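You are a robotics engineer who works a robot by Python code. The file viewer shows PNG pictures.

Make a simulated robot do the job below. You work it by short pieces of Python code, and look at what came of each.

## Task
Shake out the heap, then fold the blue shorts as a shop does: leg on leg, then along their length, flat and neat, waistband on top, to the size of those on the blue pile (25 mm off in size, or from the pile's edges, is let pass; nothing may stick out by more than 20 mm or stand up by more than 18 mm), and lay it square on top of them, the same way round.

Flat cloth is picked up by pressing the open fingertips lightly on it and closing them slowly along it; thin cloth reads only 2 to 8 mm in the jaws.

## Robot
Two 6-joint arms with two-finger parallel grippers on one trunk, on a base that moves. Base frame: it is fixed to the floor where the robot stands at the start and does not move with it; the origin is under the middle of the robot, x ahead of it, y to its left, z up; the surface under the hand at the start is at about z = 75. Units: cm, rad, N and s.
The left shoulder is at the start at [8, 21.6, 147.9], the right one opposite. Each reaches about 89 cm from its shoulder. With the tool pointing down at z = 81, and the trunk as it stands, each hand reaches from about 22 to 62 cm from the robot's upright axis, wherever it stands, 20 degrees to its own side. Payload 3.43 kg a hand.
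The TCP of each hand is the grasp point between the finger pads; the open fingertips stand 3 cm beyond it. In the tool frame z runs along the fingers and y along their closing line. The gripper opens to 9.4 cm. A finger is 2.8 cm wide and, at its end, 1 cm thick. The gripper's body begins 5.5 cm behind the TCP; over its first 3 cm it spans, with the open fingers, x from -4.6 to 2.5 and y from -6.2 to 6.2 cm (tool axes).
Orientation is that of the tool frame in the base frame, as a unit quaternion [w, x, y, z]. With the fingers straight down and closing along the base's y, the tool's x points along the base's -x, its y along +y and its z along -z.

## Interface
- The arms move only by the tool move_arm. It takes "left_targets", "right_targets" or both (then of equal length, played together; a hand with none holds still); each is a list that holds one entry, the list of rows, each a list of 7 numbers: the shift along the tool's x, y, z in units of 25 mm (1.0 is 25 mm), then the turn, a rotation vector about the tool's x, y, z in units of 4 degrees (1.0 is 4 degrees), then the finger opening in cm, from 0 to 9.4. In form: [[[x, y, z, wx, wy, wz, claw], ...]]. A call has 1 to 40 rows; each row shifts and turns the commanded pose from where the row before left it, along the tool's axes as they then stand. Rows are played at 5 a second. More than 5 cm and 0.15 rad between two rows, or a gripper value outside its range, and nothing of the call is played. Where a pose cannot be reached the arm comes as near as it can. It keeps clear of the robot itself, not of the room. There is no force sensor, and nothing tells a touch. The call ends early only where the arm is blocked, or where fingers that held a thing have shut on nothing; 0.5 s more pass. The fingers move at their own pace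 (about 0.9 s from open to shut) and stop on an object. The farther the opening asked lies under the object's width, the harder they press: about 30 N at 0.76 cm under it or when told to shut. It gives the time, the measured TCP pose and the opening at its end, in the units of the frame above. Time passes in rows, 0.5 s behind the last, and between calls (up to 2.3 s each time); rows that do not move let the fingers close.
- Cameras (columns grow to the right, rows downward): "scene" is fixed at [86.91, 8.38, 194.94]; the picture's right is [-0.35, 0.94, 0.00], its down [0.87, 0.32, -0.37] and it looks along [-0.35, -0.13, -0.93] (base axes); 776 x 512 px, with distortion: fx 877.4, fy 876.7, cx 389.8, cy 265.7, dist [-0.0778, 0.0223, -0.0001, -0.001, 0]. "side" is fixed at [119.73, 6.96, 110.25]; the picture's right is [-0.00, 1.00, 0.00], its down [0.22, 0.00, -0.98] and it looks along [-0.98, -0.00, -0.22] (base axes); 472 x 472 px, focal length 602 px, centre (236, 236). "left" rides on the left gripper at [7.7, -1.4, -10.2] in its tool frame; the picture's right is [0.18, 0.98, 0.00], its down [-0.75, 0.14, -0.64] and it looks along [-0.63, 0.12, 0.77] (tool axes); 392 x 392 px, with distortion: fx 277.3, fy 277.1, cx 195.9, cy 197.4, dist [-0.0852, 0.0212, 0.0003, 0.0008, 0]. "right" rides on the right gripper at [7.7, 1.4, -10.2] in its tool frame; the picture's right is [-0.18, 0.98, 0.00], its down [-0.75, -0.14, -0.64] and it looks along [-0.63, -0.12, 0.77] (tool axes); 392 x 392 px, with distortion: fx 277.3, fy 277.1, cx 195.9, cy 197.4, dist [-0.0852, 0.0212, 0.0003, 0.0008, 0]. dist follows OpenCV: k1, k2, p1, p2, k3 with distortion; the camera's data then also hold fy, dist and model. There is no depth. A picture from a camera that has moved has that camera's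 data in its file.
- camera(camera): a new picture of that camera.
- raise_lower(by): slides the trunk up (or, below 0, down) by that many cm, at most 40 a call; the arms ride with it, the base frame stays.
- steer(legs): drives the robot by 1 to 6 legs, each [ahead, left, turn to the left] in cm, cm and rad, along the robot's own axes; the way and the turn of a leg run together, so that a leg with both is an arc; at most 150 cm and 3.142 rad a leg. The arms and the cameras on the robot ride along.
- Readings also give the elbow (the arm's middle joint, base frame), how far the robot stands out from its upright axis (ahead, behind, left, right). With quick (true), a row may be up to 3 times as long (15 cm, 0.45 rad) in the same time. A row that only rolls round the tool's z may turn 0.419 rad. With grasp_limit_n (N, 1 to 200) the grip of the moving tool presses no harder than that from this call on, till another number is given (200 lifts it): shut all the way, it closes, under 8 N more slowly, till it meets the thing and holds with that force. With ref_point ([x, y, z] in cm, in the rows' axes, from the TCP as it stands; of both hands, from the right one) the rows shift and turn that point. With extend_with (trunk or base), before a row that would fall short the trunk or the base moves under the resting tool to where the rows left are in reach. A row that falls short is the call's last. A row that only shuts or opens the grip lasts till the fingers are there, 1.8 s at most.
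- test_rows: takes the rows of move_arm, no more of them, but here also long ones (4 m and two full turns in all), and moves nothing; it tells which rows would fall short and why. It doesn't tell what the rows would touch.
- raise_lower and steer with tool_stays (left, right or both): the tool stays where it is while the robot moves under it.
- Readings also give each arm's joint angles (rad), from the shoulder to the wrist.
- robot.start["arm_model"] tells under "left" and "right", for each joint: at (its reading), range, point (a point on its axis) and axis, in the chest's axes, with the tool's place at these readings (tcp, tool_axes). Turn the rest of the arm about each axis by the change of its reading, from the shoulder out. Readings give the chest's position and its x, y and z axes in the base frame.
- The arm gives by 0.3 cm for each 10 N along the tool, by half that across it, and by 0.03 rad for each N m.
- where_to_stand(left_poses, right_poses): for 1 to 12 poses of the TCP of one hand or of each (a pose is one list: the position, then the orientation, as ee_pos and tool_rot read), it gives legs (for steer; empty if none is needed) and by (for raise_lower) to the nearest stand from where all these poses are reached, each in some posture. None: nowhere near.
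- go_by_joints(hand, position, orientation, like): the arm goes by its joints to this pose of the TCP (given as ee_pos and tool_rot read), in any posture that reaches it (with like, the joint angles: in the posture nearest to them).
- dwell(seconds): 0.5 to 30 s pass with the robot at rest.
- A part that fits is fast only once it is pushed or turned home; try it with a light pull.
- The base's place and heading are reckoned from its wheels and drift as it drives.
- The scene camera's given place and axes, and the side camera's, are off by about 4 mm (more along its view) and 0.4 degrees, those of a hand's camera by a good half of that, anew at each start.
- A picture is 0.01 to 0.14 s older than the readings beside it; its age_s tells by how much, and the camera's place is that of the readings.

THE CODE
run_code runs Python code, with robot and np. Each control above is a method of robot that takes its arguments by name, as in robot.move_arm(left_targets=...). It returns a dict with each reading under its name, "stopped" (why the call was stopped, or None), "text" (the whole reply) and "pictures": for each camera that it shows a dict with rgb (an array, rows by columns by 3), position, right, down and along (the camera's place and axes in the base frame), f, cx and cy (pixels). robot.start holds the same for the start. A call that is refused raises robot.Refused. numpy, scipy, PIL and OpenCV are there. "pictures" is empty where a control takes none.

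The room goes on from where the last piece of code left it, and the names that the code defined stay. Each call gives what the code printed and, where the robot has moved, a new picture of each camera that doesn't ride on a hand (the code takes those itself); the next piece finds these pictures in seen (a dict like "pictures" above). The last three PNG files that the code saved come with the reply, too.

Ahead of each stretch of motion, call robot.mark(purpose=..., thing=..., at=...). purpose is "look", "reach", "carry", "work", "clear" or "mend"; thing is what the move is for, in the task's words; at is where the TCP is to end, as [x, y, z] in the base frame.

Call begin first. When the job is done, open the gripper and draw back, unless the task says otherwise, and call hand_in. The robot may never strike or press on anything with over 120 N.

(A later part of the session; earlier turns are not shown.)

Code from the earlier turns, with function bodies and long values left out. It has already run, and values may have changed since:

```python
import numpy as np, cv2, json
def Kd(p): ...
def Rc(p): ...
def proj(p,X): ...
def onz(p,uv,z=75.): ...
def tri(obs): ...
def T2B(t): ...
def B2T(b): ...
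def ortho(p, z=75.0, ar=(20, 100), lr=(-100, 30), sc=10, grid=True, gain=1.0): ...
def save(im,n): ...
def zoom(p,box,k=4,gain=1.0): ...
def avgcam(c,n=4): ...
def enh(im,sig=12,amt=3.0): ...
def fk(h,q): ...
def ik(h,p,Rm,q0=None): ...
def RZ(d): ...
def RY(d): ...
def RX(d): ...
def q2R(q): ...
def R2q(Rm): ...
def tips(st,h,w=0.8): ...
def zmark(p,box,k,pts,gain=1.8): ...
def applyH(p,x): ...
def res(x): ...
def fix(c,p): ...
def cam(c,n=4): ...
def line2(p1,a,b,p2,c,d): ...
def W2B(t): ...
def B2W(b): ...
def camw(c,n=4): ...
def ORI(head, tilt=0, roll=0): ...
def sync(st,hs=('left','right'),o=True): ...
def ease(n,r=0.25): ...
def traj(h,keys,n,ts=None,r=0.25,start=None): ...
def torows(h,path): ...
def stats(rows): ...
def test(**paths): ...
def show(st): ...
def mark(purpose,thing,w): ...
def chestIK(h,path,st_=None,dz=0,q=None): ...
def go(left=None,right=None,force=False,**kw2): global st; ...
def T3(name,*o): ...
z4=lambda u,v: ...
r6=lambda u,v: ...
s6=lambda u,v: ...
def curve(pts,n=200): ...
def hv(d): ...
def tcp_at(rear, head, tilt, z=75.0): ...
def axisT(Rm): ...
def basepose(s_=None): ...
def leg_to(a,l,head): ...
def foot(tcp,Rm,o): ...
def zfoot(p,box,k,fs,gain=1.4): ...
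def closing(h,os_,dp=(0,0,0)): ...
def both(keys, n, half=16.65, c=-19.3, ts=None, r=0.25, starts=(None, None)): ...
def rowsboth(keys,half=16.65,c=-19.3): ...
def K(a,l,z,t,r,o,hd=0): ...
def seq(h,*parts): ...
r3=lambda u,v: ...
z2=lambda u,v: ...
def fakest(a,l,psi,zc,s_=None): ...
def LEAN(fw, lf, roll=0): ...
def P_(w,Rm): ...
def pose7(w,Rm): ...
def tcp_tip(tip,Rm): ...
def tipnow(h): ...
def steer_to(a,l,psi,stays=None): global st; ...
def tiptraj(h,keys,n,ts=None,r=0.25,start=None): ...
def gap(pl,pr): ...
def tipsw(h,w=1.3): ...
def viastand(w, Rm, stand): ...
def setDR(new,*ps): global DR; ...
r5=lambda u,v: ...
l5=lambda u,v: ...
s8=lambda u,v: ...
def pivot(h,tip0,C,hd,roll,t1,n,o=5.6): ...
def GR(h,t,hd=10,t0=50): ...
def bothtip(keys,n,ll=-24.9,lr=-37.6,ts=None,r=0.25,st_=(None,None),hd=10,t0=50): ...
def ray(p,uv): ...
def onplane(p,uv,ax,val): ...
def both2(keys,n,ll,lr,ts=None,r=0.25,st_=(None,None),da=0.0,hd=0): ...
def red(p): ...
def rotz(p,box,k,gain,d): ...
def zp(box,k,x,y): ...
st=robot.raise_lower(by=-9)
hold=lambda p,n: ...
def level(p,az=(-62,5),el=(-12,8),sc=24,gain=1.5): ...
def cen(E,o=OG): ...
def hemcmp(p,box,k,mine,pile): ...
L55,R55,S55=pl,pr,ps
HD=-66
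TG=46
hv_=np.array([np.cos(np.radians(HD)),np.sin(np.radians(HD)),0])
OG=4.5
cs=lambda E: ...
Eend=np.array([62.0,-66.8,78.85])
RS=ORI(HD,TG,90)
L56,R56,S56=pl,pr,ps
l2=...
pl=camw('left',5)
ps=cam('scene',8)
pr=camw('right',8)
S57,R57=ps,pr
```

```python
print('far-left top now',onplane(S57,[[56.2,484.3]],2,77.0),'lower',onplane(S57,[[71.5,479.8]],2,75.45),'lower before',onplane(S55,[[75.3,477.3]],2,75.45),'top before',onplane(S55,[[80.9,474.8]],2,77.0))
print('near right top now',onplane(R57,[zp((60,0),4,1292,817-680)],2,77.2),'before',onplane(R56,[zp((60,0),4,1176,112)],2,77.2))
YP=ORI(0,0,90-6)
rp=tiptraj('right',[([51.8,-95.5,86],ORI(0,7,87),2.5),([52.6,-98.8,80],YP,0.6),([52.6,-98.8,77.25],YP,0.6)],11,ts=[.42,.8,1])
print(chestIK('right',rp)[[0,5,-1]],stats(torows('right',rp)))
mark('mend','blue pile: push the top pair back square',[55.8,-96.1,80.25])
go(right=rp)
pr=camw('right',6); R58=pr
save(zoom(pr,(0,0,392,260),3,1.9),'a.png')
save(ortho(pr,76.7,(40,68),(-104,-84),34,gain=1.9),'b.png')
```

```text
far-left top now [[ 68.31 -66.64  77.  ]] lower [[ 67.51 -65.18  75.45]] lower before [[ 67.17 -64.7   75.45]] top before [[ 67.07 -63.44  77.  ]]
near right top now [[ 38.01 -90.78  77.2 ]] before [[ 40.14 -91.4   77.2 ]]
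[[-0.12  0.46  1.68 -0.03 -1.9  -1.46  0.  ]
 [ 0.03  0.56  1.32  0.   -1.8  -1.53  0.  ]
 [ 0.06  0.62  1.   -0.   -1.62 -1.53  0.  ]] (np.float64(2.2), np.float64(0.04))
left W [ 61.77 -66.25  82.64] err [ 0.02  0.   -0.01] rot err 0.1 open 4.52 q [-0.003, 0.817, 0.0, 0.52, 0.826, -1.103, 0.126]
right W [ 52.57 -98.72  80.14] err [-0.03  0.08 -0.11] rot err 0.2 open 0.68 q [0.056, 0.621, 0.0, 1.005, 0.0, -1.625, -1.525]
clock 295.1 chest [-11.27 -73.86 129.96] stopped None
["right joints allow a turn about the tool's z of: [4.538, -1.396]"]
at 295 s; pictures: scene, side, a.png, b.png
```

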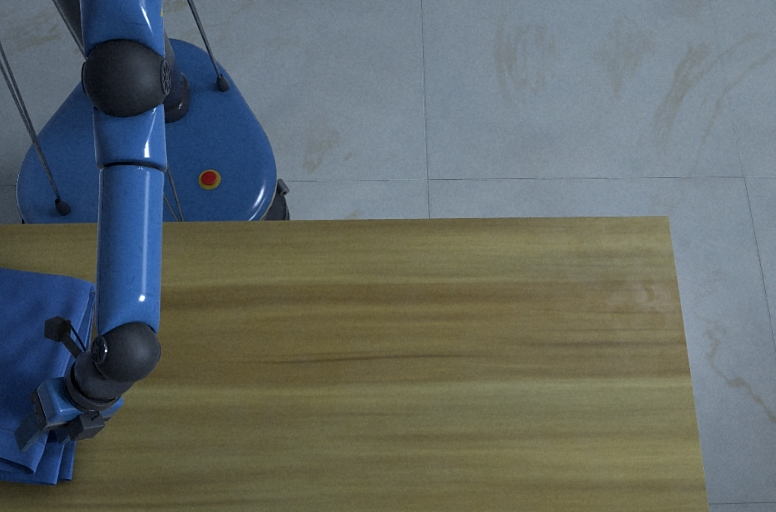

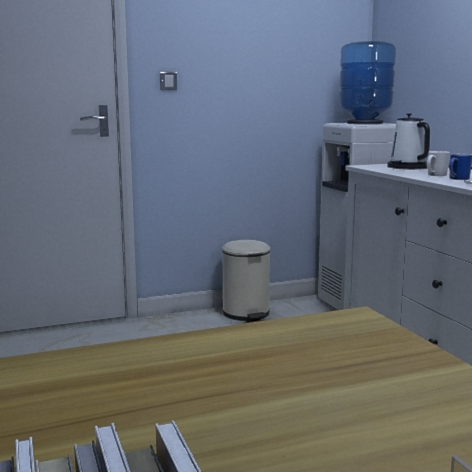

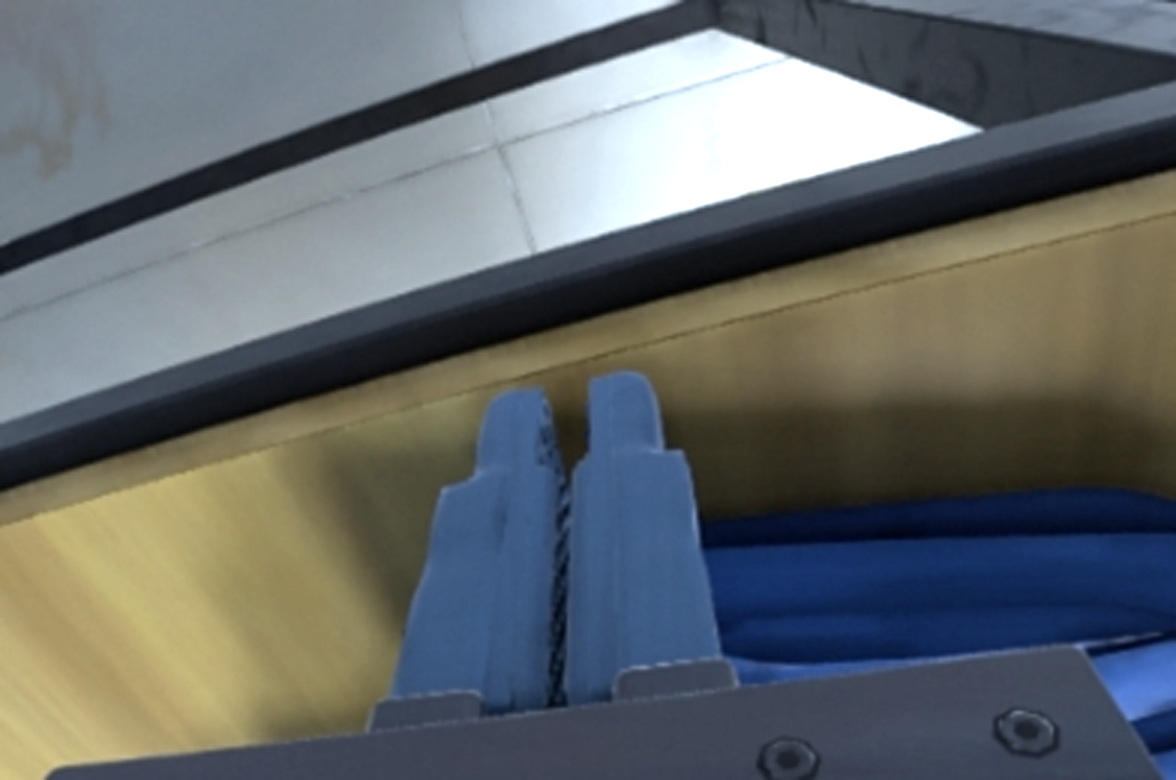

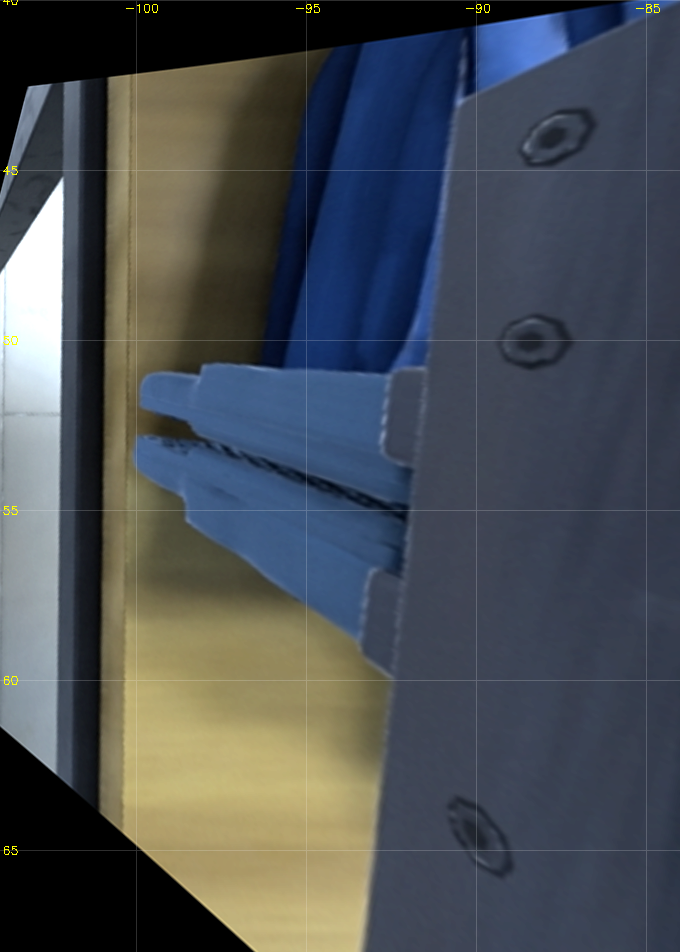

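```python
rp=tiptraj('right',[([52.65,-97.65,77.25],YP,0.6),([54.6,-96.7,77.25],ORI(0,0,90-1.3),0.6)],8,ts=[.35,1])
go(right=rp)
pr=camw('right',5); ps=cam('scene',6); pl=camw('left',4); R59,S59,L59=pr,ps,pl
save(np.hstack([ortho(S55,76.5,(33,72),(-80,-58),20,gain=2.0),ortho(S57,76.5,(33,72),(-80,-58),20,gain=2.0),ortho(S59,76.5,(33,72),(-80,-58),20,gain=2.0)]),'a.png')
save(np.hstack([zoom(pl,(60,20,330,240),3,1.9),zoom(ps,(0,400,110,510),6,2.0)]),'b.png')
save(ortho(pr,76.7,(40,68),(-104,-84),30,gain=1.9),'c.png')
```

```text
left W [ 61.76 -66.22  82.66] err [-0.    0.04  0.01] rot err 0.2 open 4.56 q [-0.003, 0.817, 0.0, 0.522, 0.822, -1.103, 0.126]
right W [ 54.43 -96.68  80.14] err [-0.17  0.02 -0.11] rot err 0.6 open 0.65 q [0.016, 0.703, 0.0, 0.857, -0.009, -1.567, -1.567]
clock 297.0 chest [-11.31 -73.86 129.96] stopped None
["right joints allow a turn about the tool's z of: [4.538, -1.396]"]
at 297 s; pictures: scene, side, a.png, b.png, c.png
```

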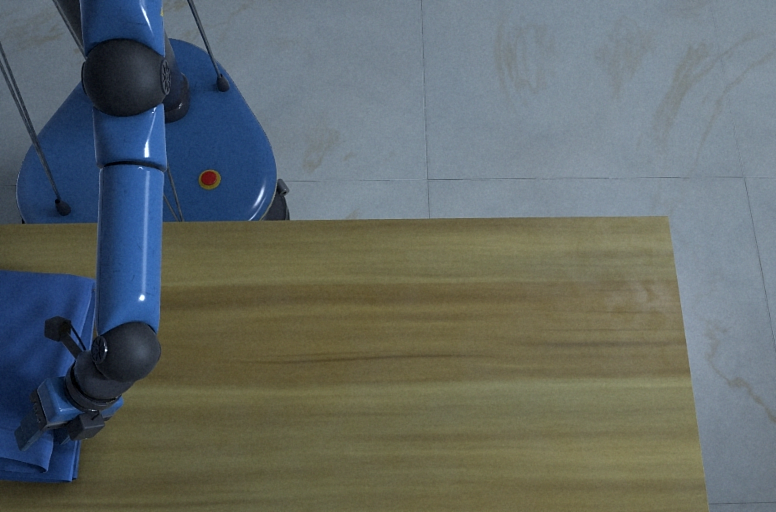

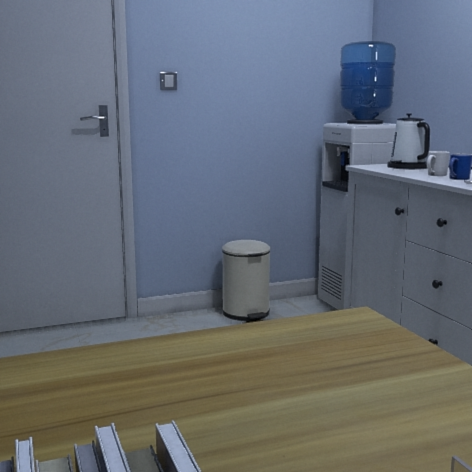

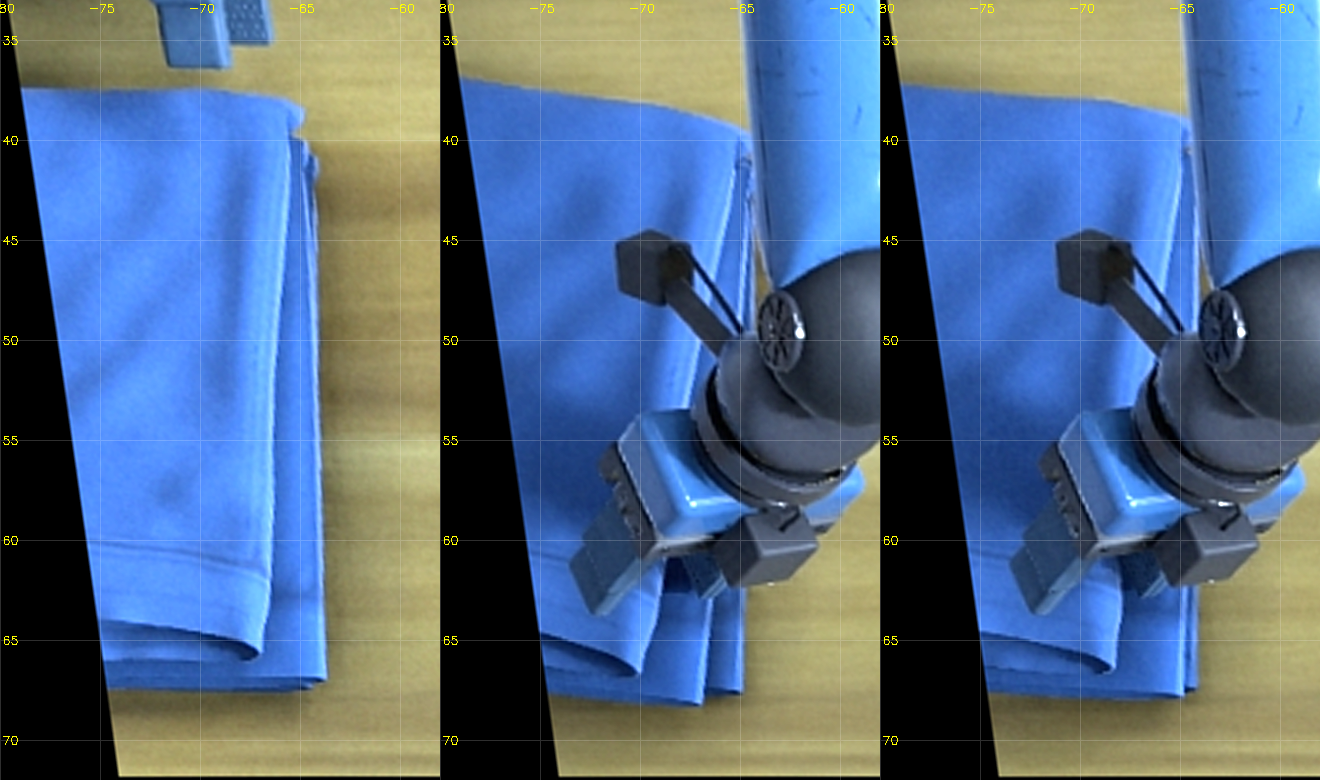

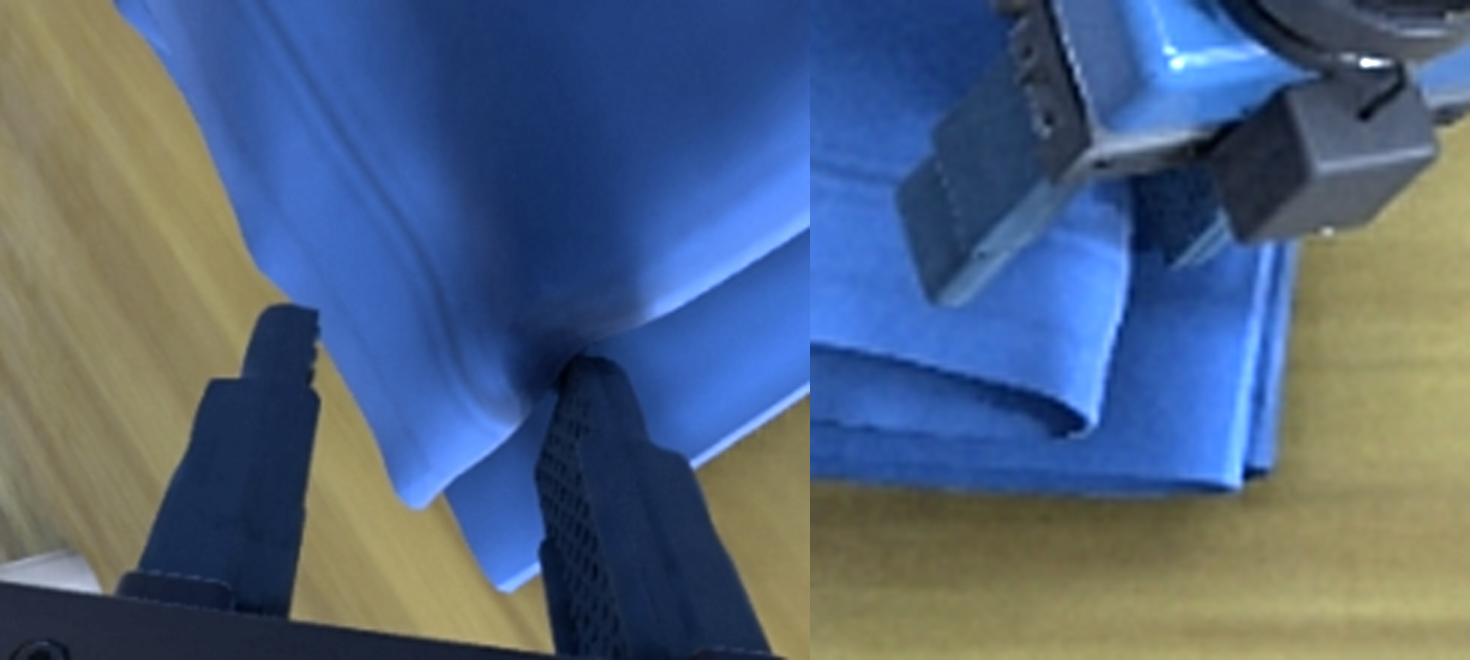

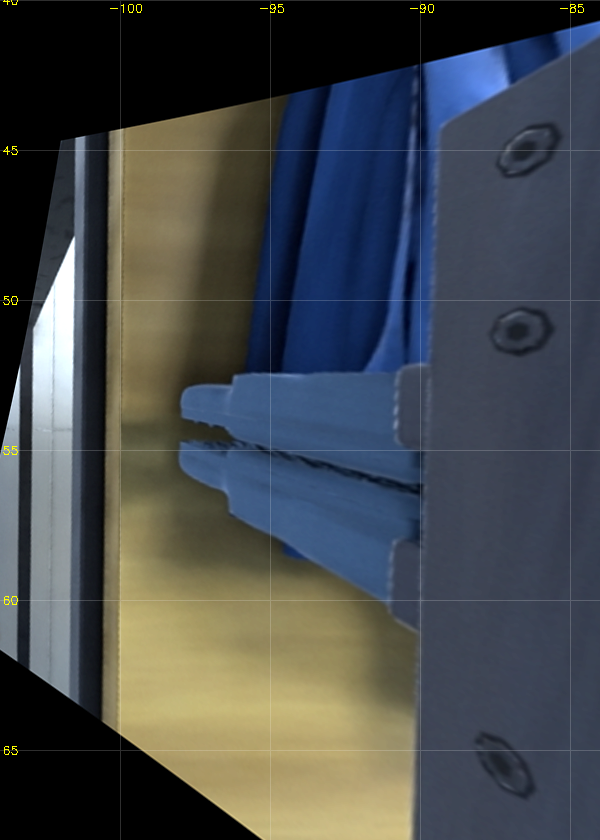

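```python
pl=camw('left',8); L59=pl
save(zoom(pl,(170,90,310,230),7,2.8),'a.png')
save(zoom(ps,(10,415,90,490),12,2.6),'b.png')
print('far-left top now',onplane(S59,[[71.6,481]],2,77.0),'lower',onplane(S59,[[76.8,477.8]],2,75.45),'mine',onplane(S59,[[47.5,471]],2,79.4))
```

```text
far-left top now [[ 67.88 -64.61  77.  ]] lower [[ 67.24 -64.48  75.45]] mine [[ 66.91 -67.12  79.4 ]]
at 297 s; pictures: a.png, b.png
```

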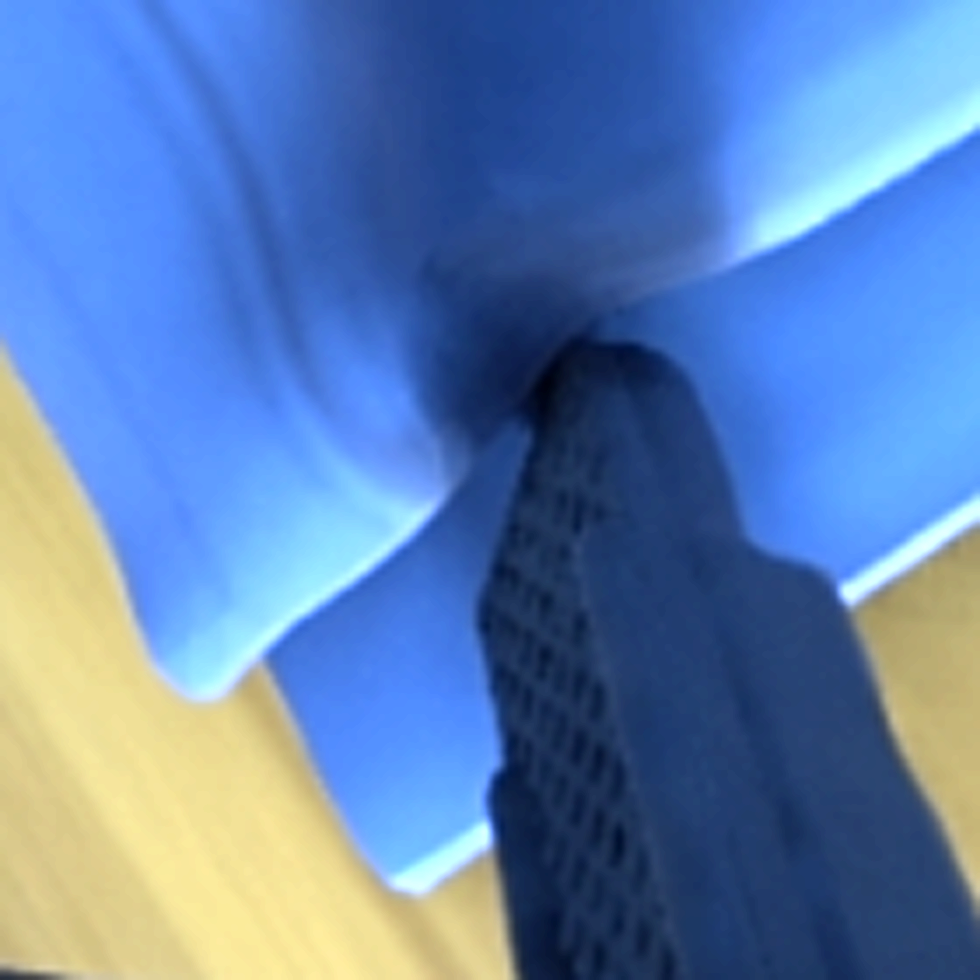

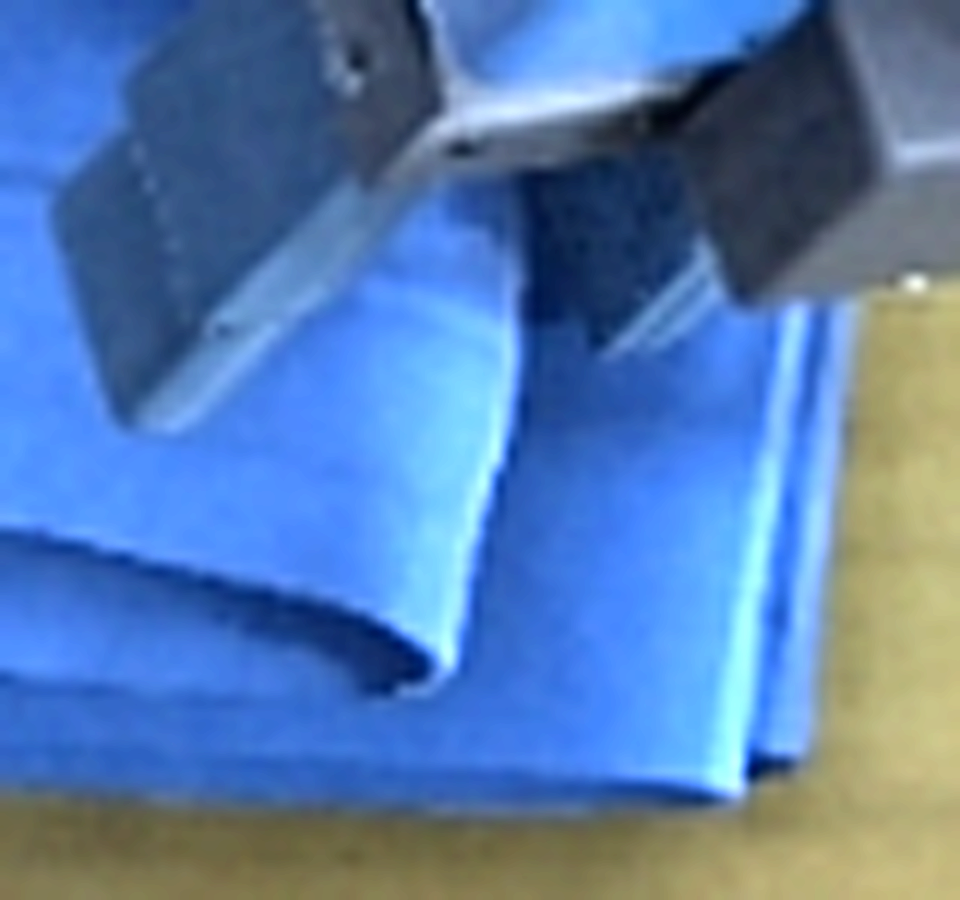

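```python
rp=tiptraj('right',[([55.65,-96.25,77.25],ORI(0,0,90+1.5),0.6)],5)
go(right=rp)
pr=camw('right',5); ps=cam('scene',6); pl=camw('left',6); R60,S60,L60=pr,ps,pl
save(np.hstack([ortho(S55,76.5,(33,72),(-80,-58),20,gain=2.0),ortho(S60,76.5,(33,72),(-80,-58),20,gain=2.0)]),'a.png')
save(np.hstack([zoom(pl,(170,90,310,230),5,2.8),zoom(ps,(10,420,90,490),10,2.6)]),'b.png')
```

```text
left W [ 61.8  -66.2   82.63] err [ 0.05  0.05 -0.02] rot err 0.2 open 4.52 q [-0.003, 0.817, 0.0, 0.522, 0.822, -1.105, 0.126]
right W [ 55.6 -96.3  80.1] err [-0.05 -0.05 -0.15] rot err 0.5 open 0.68 q [0.009, 0.749, 0.0, 0.771, -0.009, -1.52, -1.613]
clock 298.4 chest [-11.25 -73.87 129.95] stopped None
["right joints allow a turn about the tool's z of: [4.538, -1.396]"]
at 298 s; pictures: scene, side, a.png, b.png
```

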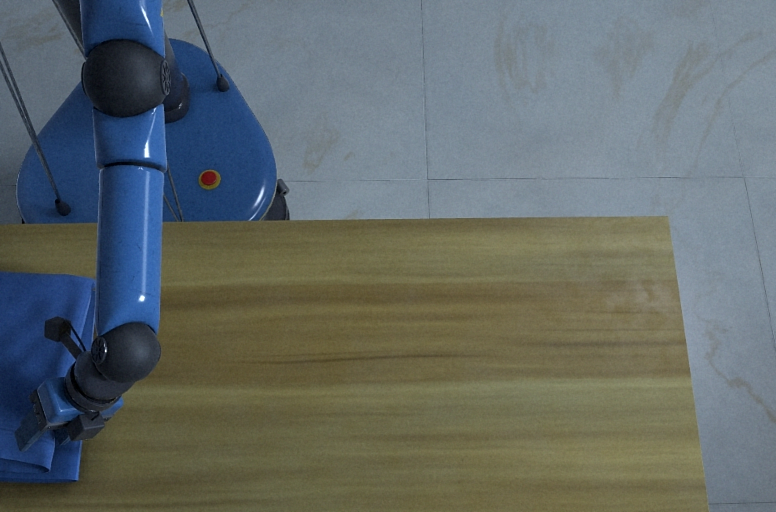

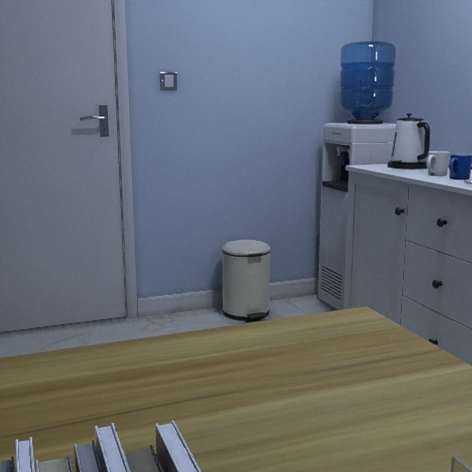

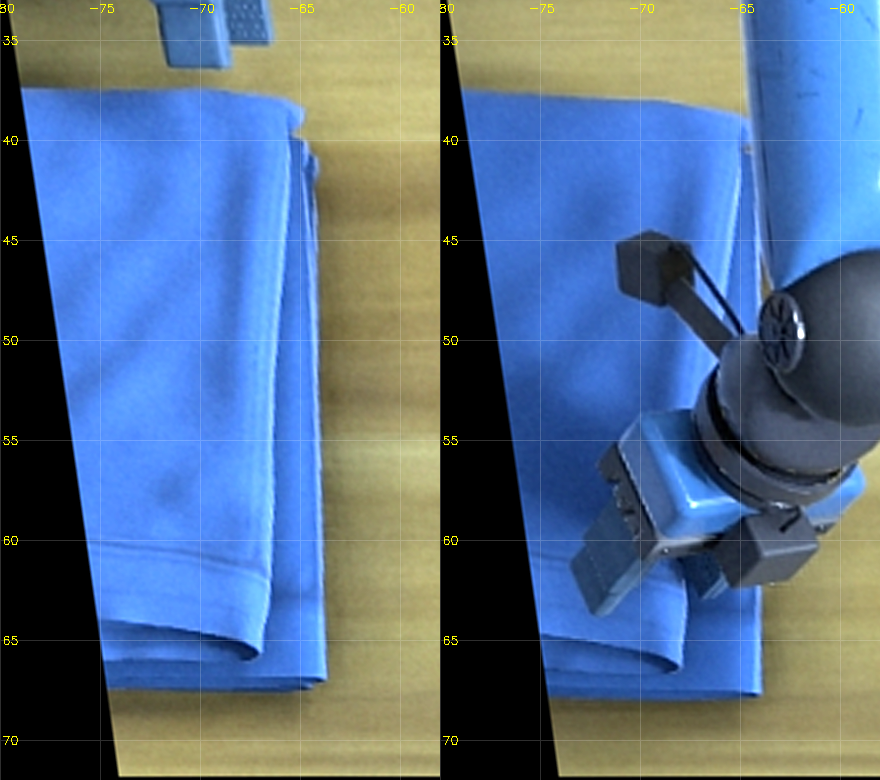

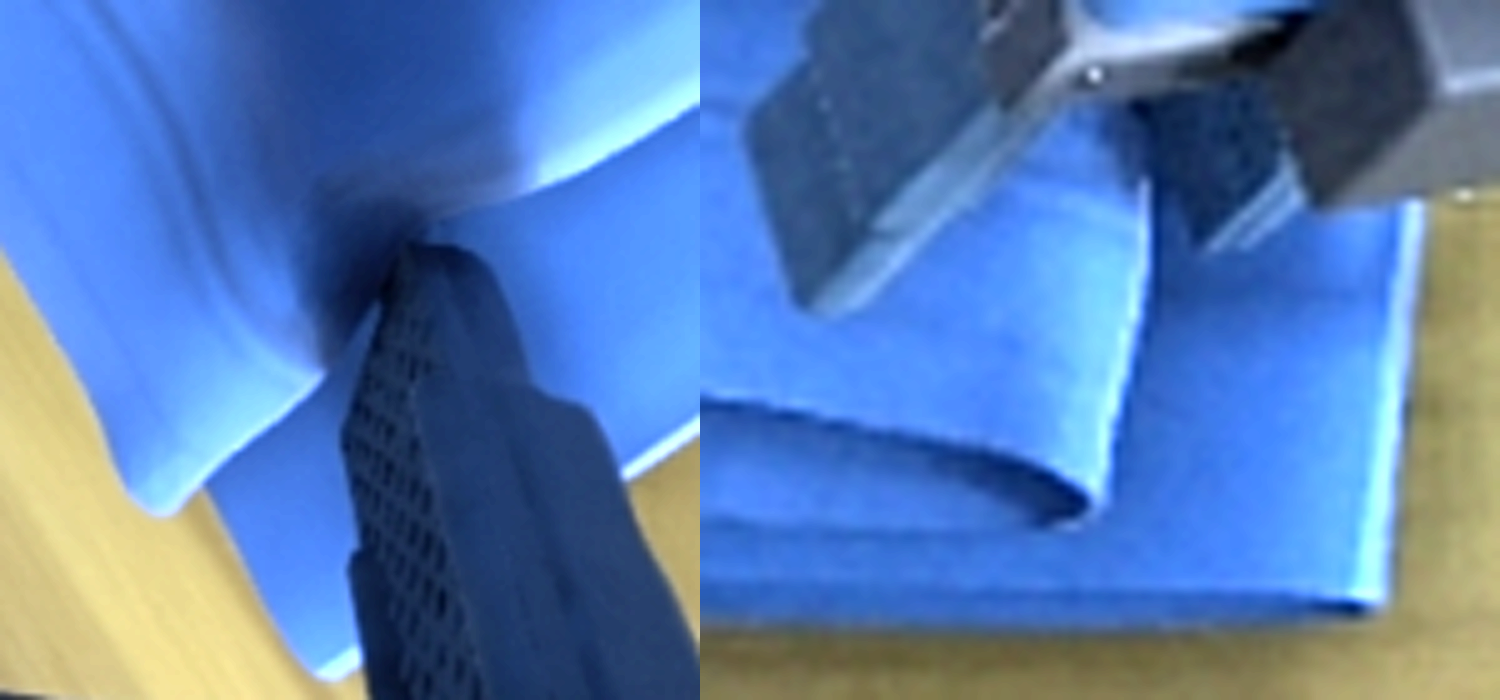

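```python
t0=tipnow('left')
lp=tiptraj('left',[(list(t0-2.2*hv_+[0,0,0.8]),RS,OG),(list(t0-4.5*hv_+[-2,0,5]),ORI(HD+8,TG,72),OG),([49,-62,89],ORI(-34,42,2),OG),([40,-65.8,87.5],ORI(-5,44,-78),OG),([37.0,-66.8,84.5],ORI(0,46,-90),OG)],29,ts=[.07,.2,.53,.9,1])
rp=tiptraj('right',[([55.6,-97.3,78.2],ORI(0,0,91),0.6),([53,-95.5,86],ORI(0,10,90),2.0),([47,-90.5,90],ORI(0,24,90),OG)],12,ts=[.15,.6,1])
print(stats(torows('left',lp)),stats(torows('right',rp)))
mark('mend','blue shorts: regrip the length fold to lay them anew',[35,-66.8,86.5])
rp+=hold(rp,17)
go(left=lp,right=rp)
pr=camw('right',6); ps=cam('scene',6); pl=camw('left',6); R61,S61,L61=pr,ps,pl
save(np.hstack([ortho(S55,77.2,(33,72),(-80,-58),22,gain=2.0),ortho(S61,77.2,(33,72),(-80,-58),22,gain=2.0)]),'a.png')
save(np.hstack([ortho(R56,77.0,(33,72),(-100,-72),22,gain=1.9),ortho(R61,77.0,(33,72),(-100,-72),22,gain=1.9)]),'c.png')
save(np.hstack([zoom(pl,(0,0,392,392),2,1.3),zoom(pr,(0,0,392,392),2,1.6)]),'b.png')
```

```text
(np.float64(1.81), np.float64(0.124)) (np.float64(2.3), np.float64(0.063))
left W [ 34.84 -66.7   86.58] err [-0.01  0.1  -0.  ] rot err 0.6 open 4.56 q [-0.545, -0.208, 0.0, 2.119, -0.403, -1.216, -1.021]
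right W [ 45.7  -90.38  92.64] err [-0.08  0.12 -0.1 ] rot err 0.3 open 4.56 q [-0.129, 0.264, 0.0, 1.927, -0.056, -1.775, -1.47]
clock 304.6 chest [-11.27 -73.85 129.96] stopped None
["left joints allow a turn about the tool's z of: [1.92, -4.014]", "right joints allow a turn about the tool's z of: [4.363, -1.396]"]
at 305 s; pictures: scene, side, a.png, c.png, b.png
```

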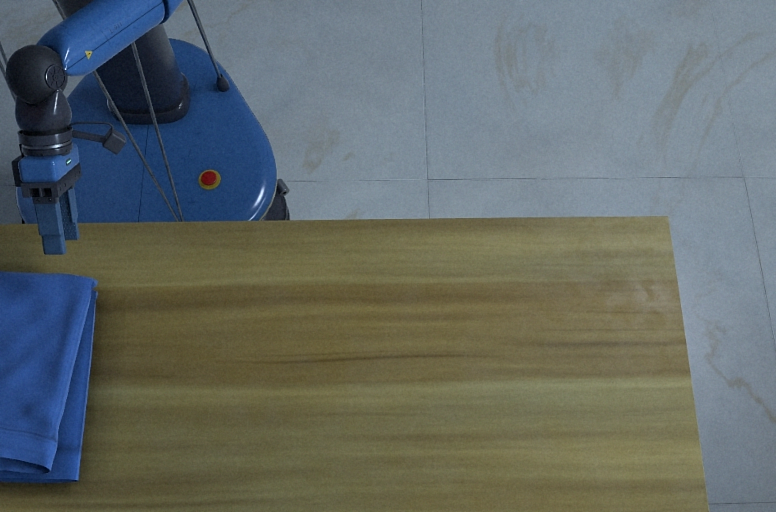

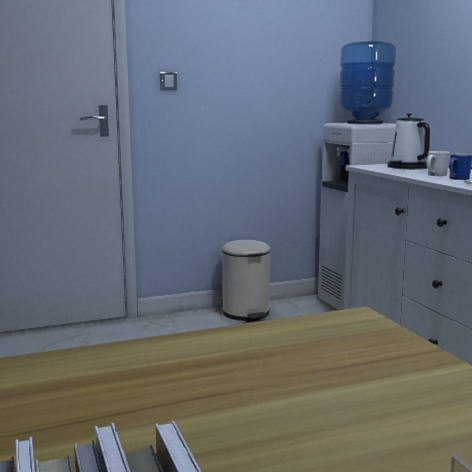

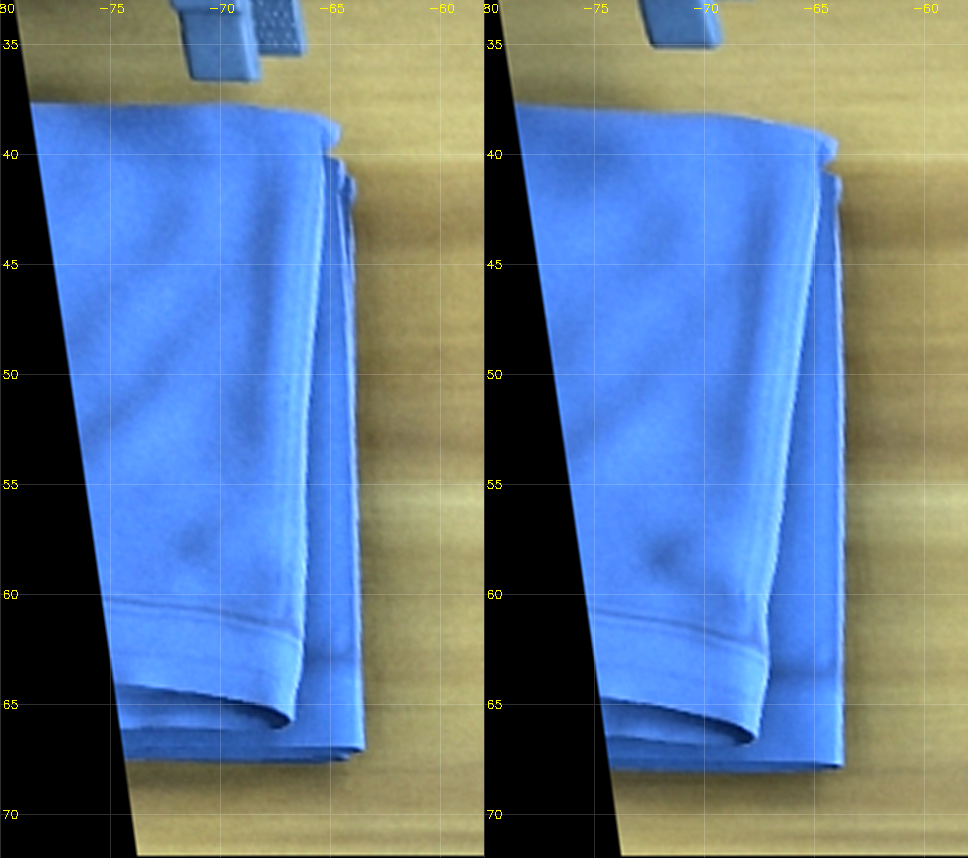

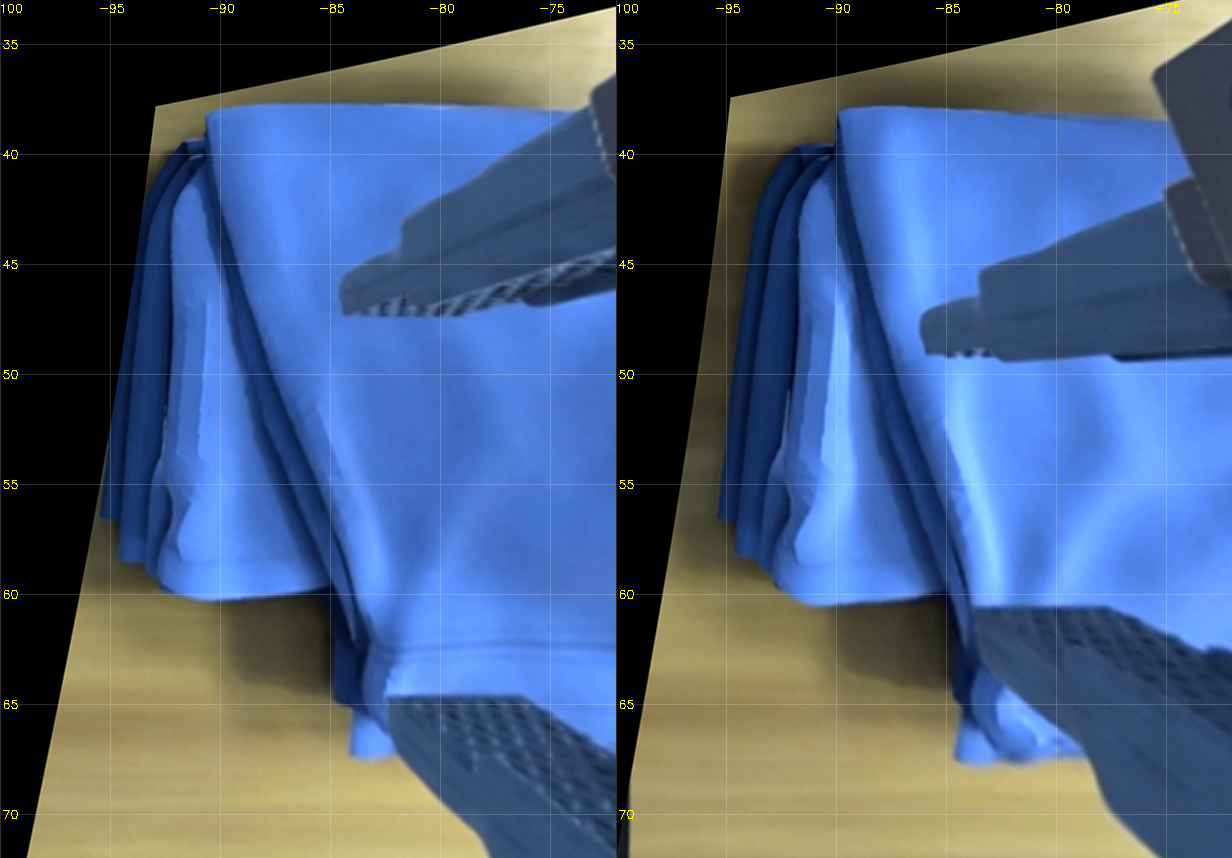

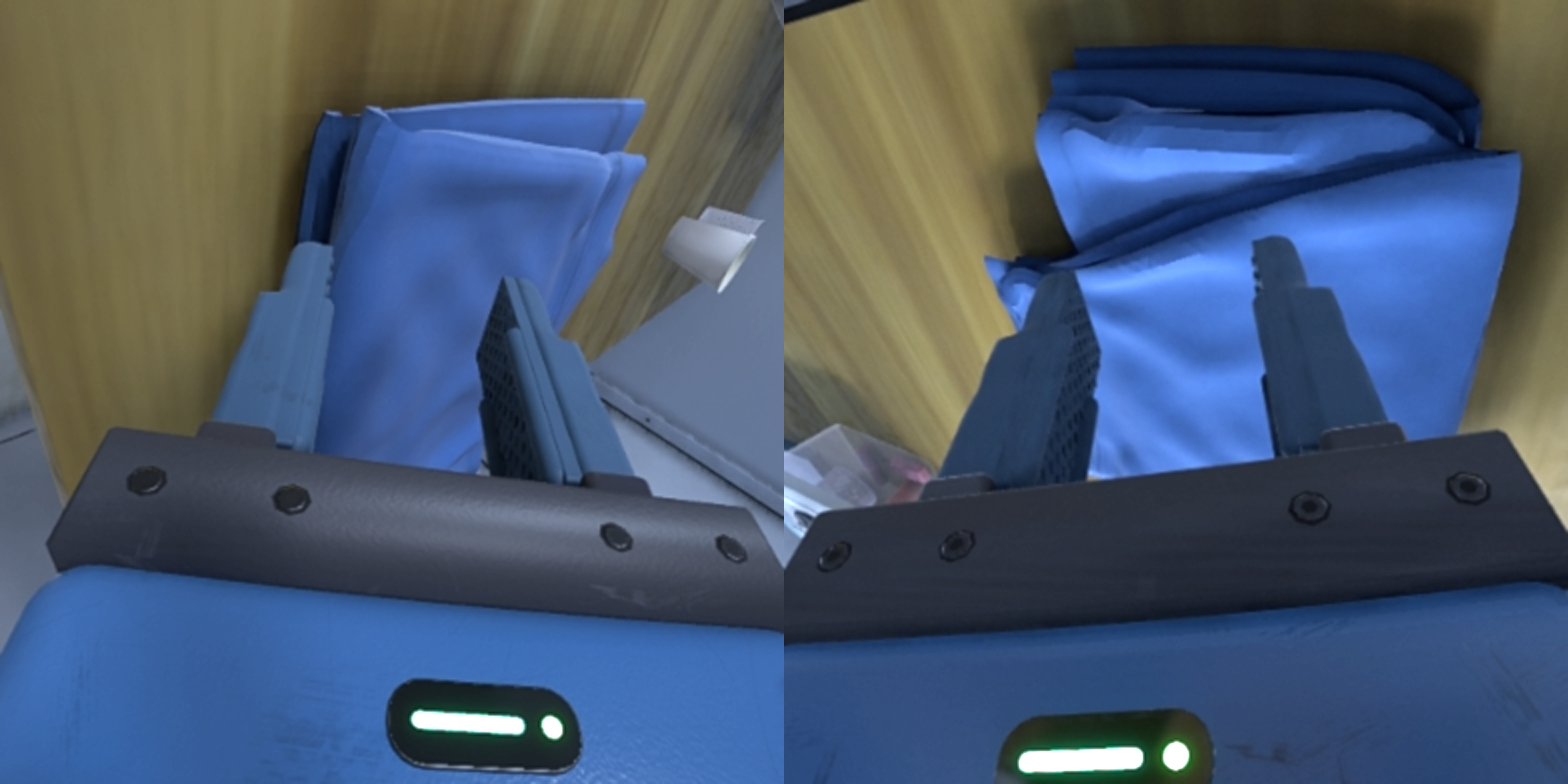

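```python
print(tipnow('left'),tipnow('right'))
```

```text
[ 37.  -66.8  84.5] [ 47.  -90.5  90. ]
at 305 s; pictures: none, as the robot has not moved
```

```python
S=cam('scene',6); L=camw('left',4); R=camw('right',4)
save(ortho(S,79.5,(30,76),(-101,-55),20,gain=1.4),'a.png')
save(zoom(L,(0,0,392,392),2.5,1.4),'b.png')
save(zoom(R,(0,0,392,392),2.5,1.4),'c.png')
print(st['text'])
```

```text
clock: 304.6
left_ee_pos: [56.32, -50.63, 86.58]
left_tool_rot: [0.224, 0.522, 0.759, 0.318]
left_opening: 4.56
left_joint angles: [-0.545, -0.208, 0.0, 2.119, -0.403, -1.216, -1.021]
left_elbow: [11.9, -50.1, 93.7]
right_ee_pos: [74.95, -68.84, 92.64]
right_tool_rot: [-0.17, 0.807, -0.553, 0.12]
right_opening: 4.56
right_joint angles: [-0.129, 0.264, 0.0, 1.927, -0.056, -1.775, -1.47]
right_elbow: [42.5, -85.0, 96.0]
left joints allow a turn about the tool's z of: [1.92, -4.014]
right joints allow a turn about the tool's z of: [4.363, -1.396]
trunk travel left (down, up): [-63.1, 20.9]
robot x, y, heading: [15.61, -73.96, 0.364]
stands out: [61.0, 40.0, 32.0, 36.0]
chest position: [15.84, -73.83, 129.96]
chest axes: [[0.9348, 0.3552, -0.0002], [-0.3552, 0.9348, 0.0], [0.0002, 0.0, 1.0]]
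at 305 s; pictures: a.png, b.png, c.png
```

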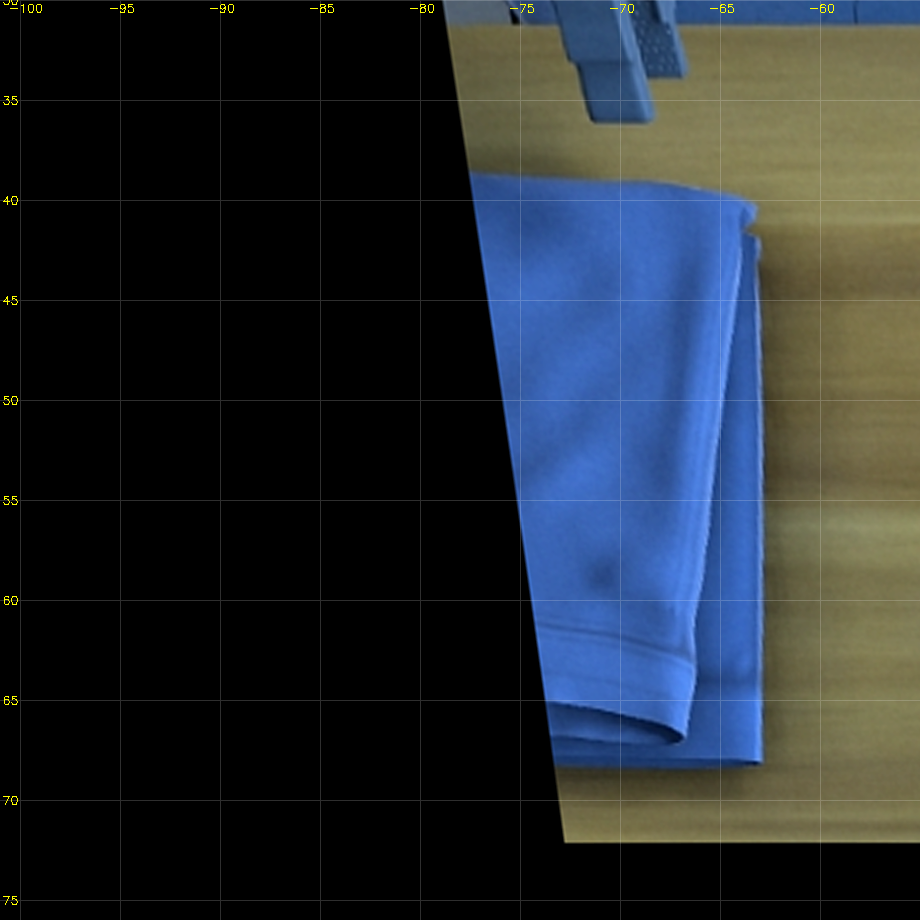

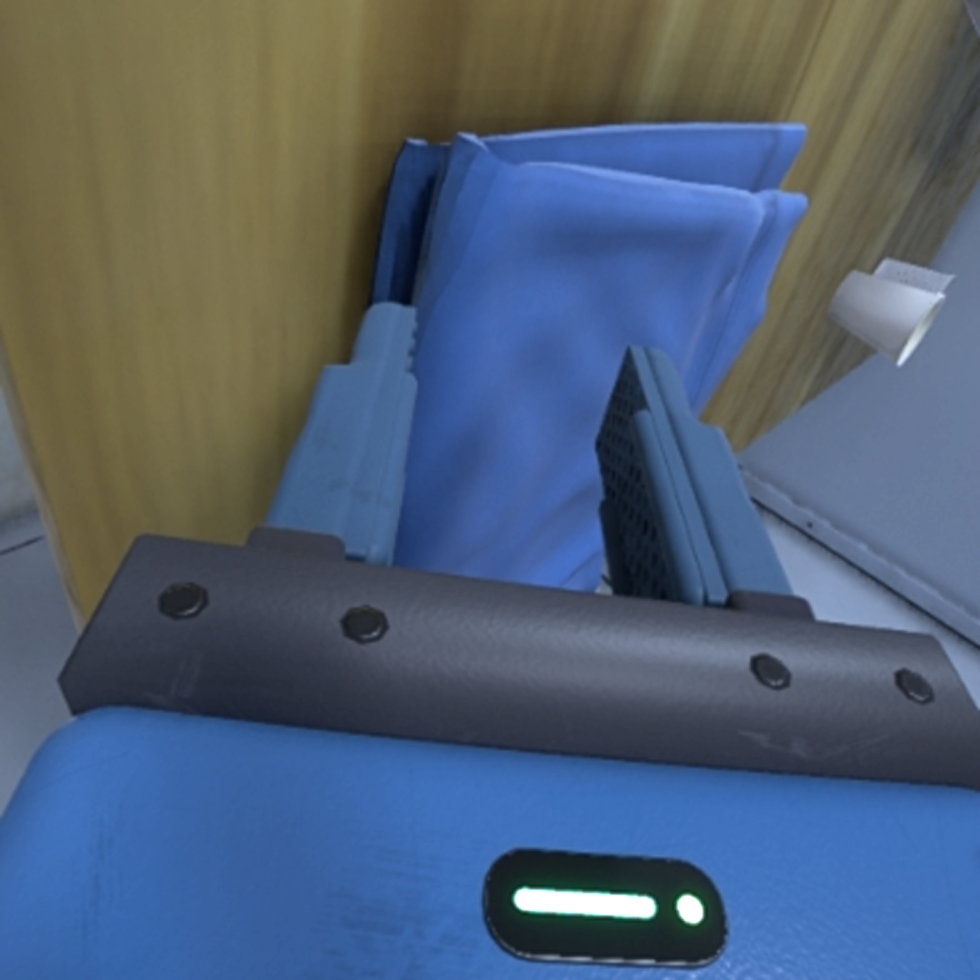

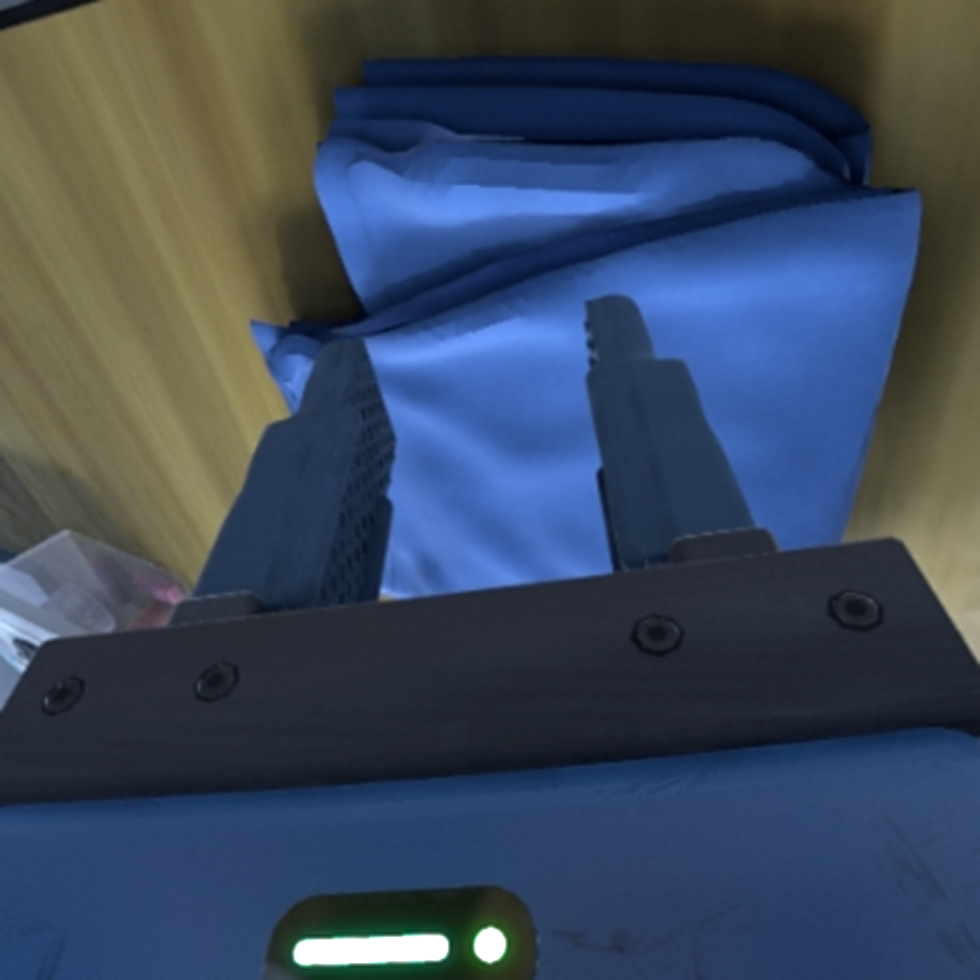

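```python
def CE(E,t,o):
    t=np.radians(t); return np.array([E[0]+np.cos(t)*o/2,E[1]+np.sin(t)*o/2])
def K(l,E,t,o,roll,hd=0):
    c=CE(E,t,o); return ([c[0],l,c[1]],ORI(hd,t,roll),o)
pl=tiptraj('left',[K(-66.6,(36.2,80.0),46,5.6,-90),K(-66.6,(37.6,77.0),46,5.6,-90)],12)
pr=tiptraj('right',[([40.0,-87.0,86.5],ORI(0,48,90),4.5),K(-85.5,(36.3,80.0),62,4.5,90),K(-85.5,(36.9,77.0),64,4.5,90)],12)
test(left=pl,right=pr)
print(np.round(chestIK('left',pl),2)[[0,5,-1]]); print(np.round(chestIK('right',pr),2)[[0,5,-1]])
for p,Rm,o in pr: print(np.round(B2W(p+3*Rm[:,2]),1))
```

```text
left_targets 12 (np.float64(0.62), np.float64(0.0))
right_targets 12 (np.float64(2.08), np.float64(0.078))
every row is in reach
[[-0.55 -0.2   2.11 -0.42 -1.21 -1.01  0.  ]
 [-0.52 -0.19  2.02 -0.41 -1.13 -1.    0.  ]
 [-0.5  -0.17  1.91 -0.41 -1.04 -0.99  0.  ]]
[[-0.13  0.23  1.96 -0.06 -1.75 -1.46  0.  ]
 [-0.3  -0.16  2.16 -0.22 -1.22 -1.29  0.  ]
 [-0.46 -0.35  1.87 -0.79 -0.6  -0.66  0.  ]]
[ 46.4 -90.2  89.9]
[ 45.5 -89.8  89.7]
[ 44.2 -89.1  89.3]
[ 42.8 -88.5  88.6]
[ 41.6 -87.8  87.8]
[ 40.5 -87.3  86.9]
[ 39.4 -86.7  86. ]
[ 38.3 -86.1  84.6]
[ 37.5 -85.6  83. ]
[ 37.4 -85.5  81.4]
[ 37.6 -85.5  80. ]
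[ 37.9 -85.5  79. ]
at 305 s; pictures: scene, side
```

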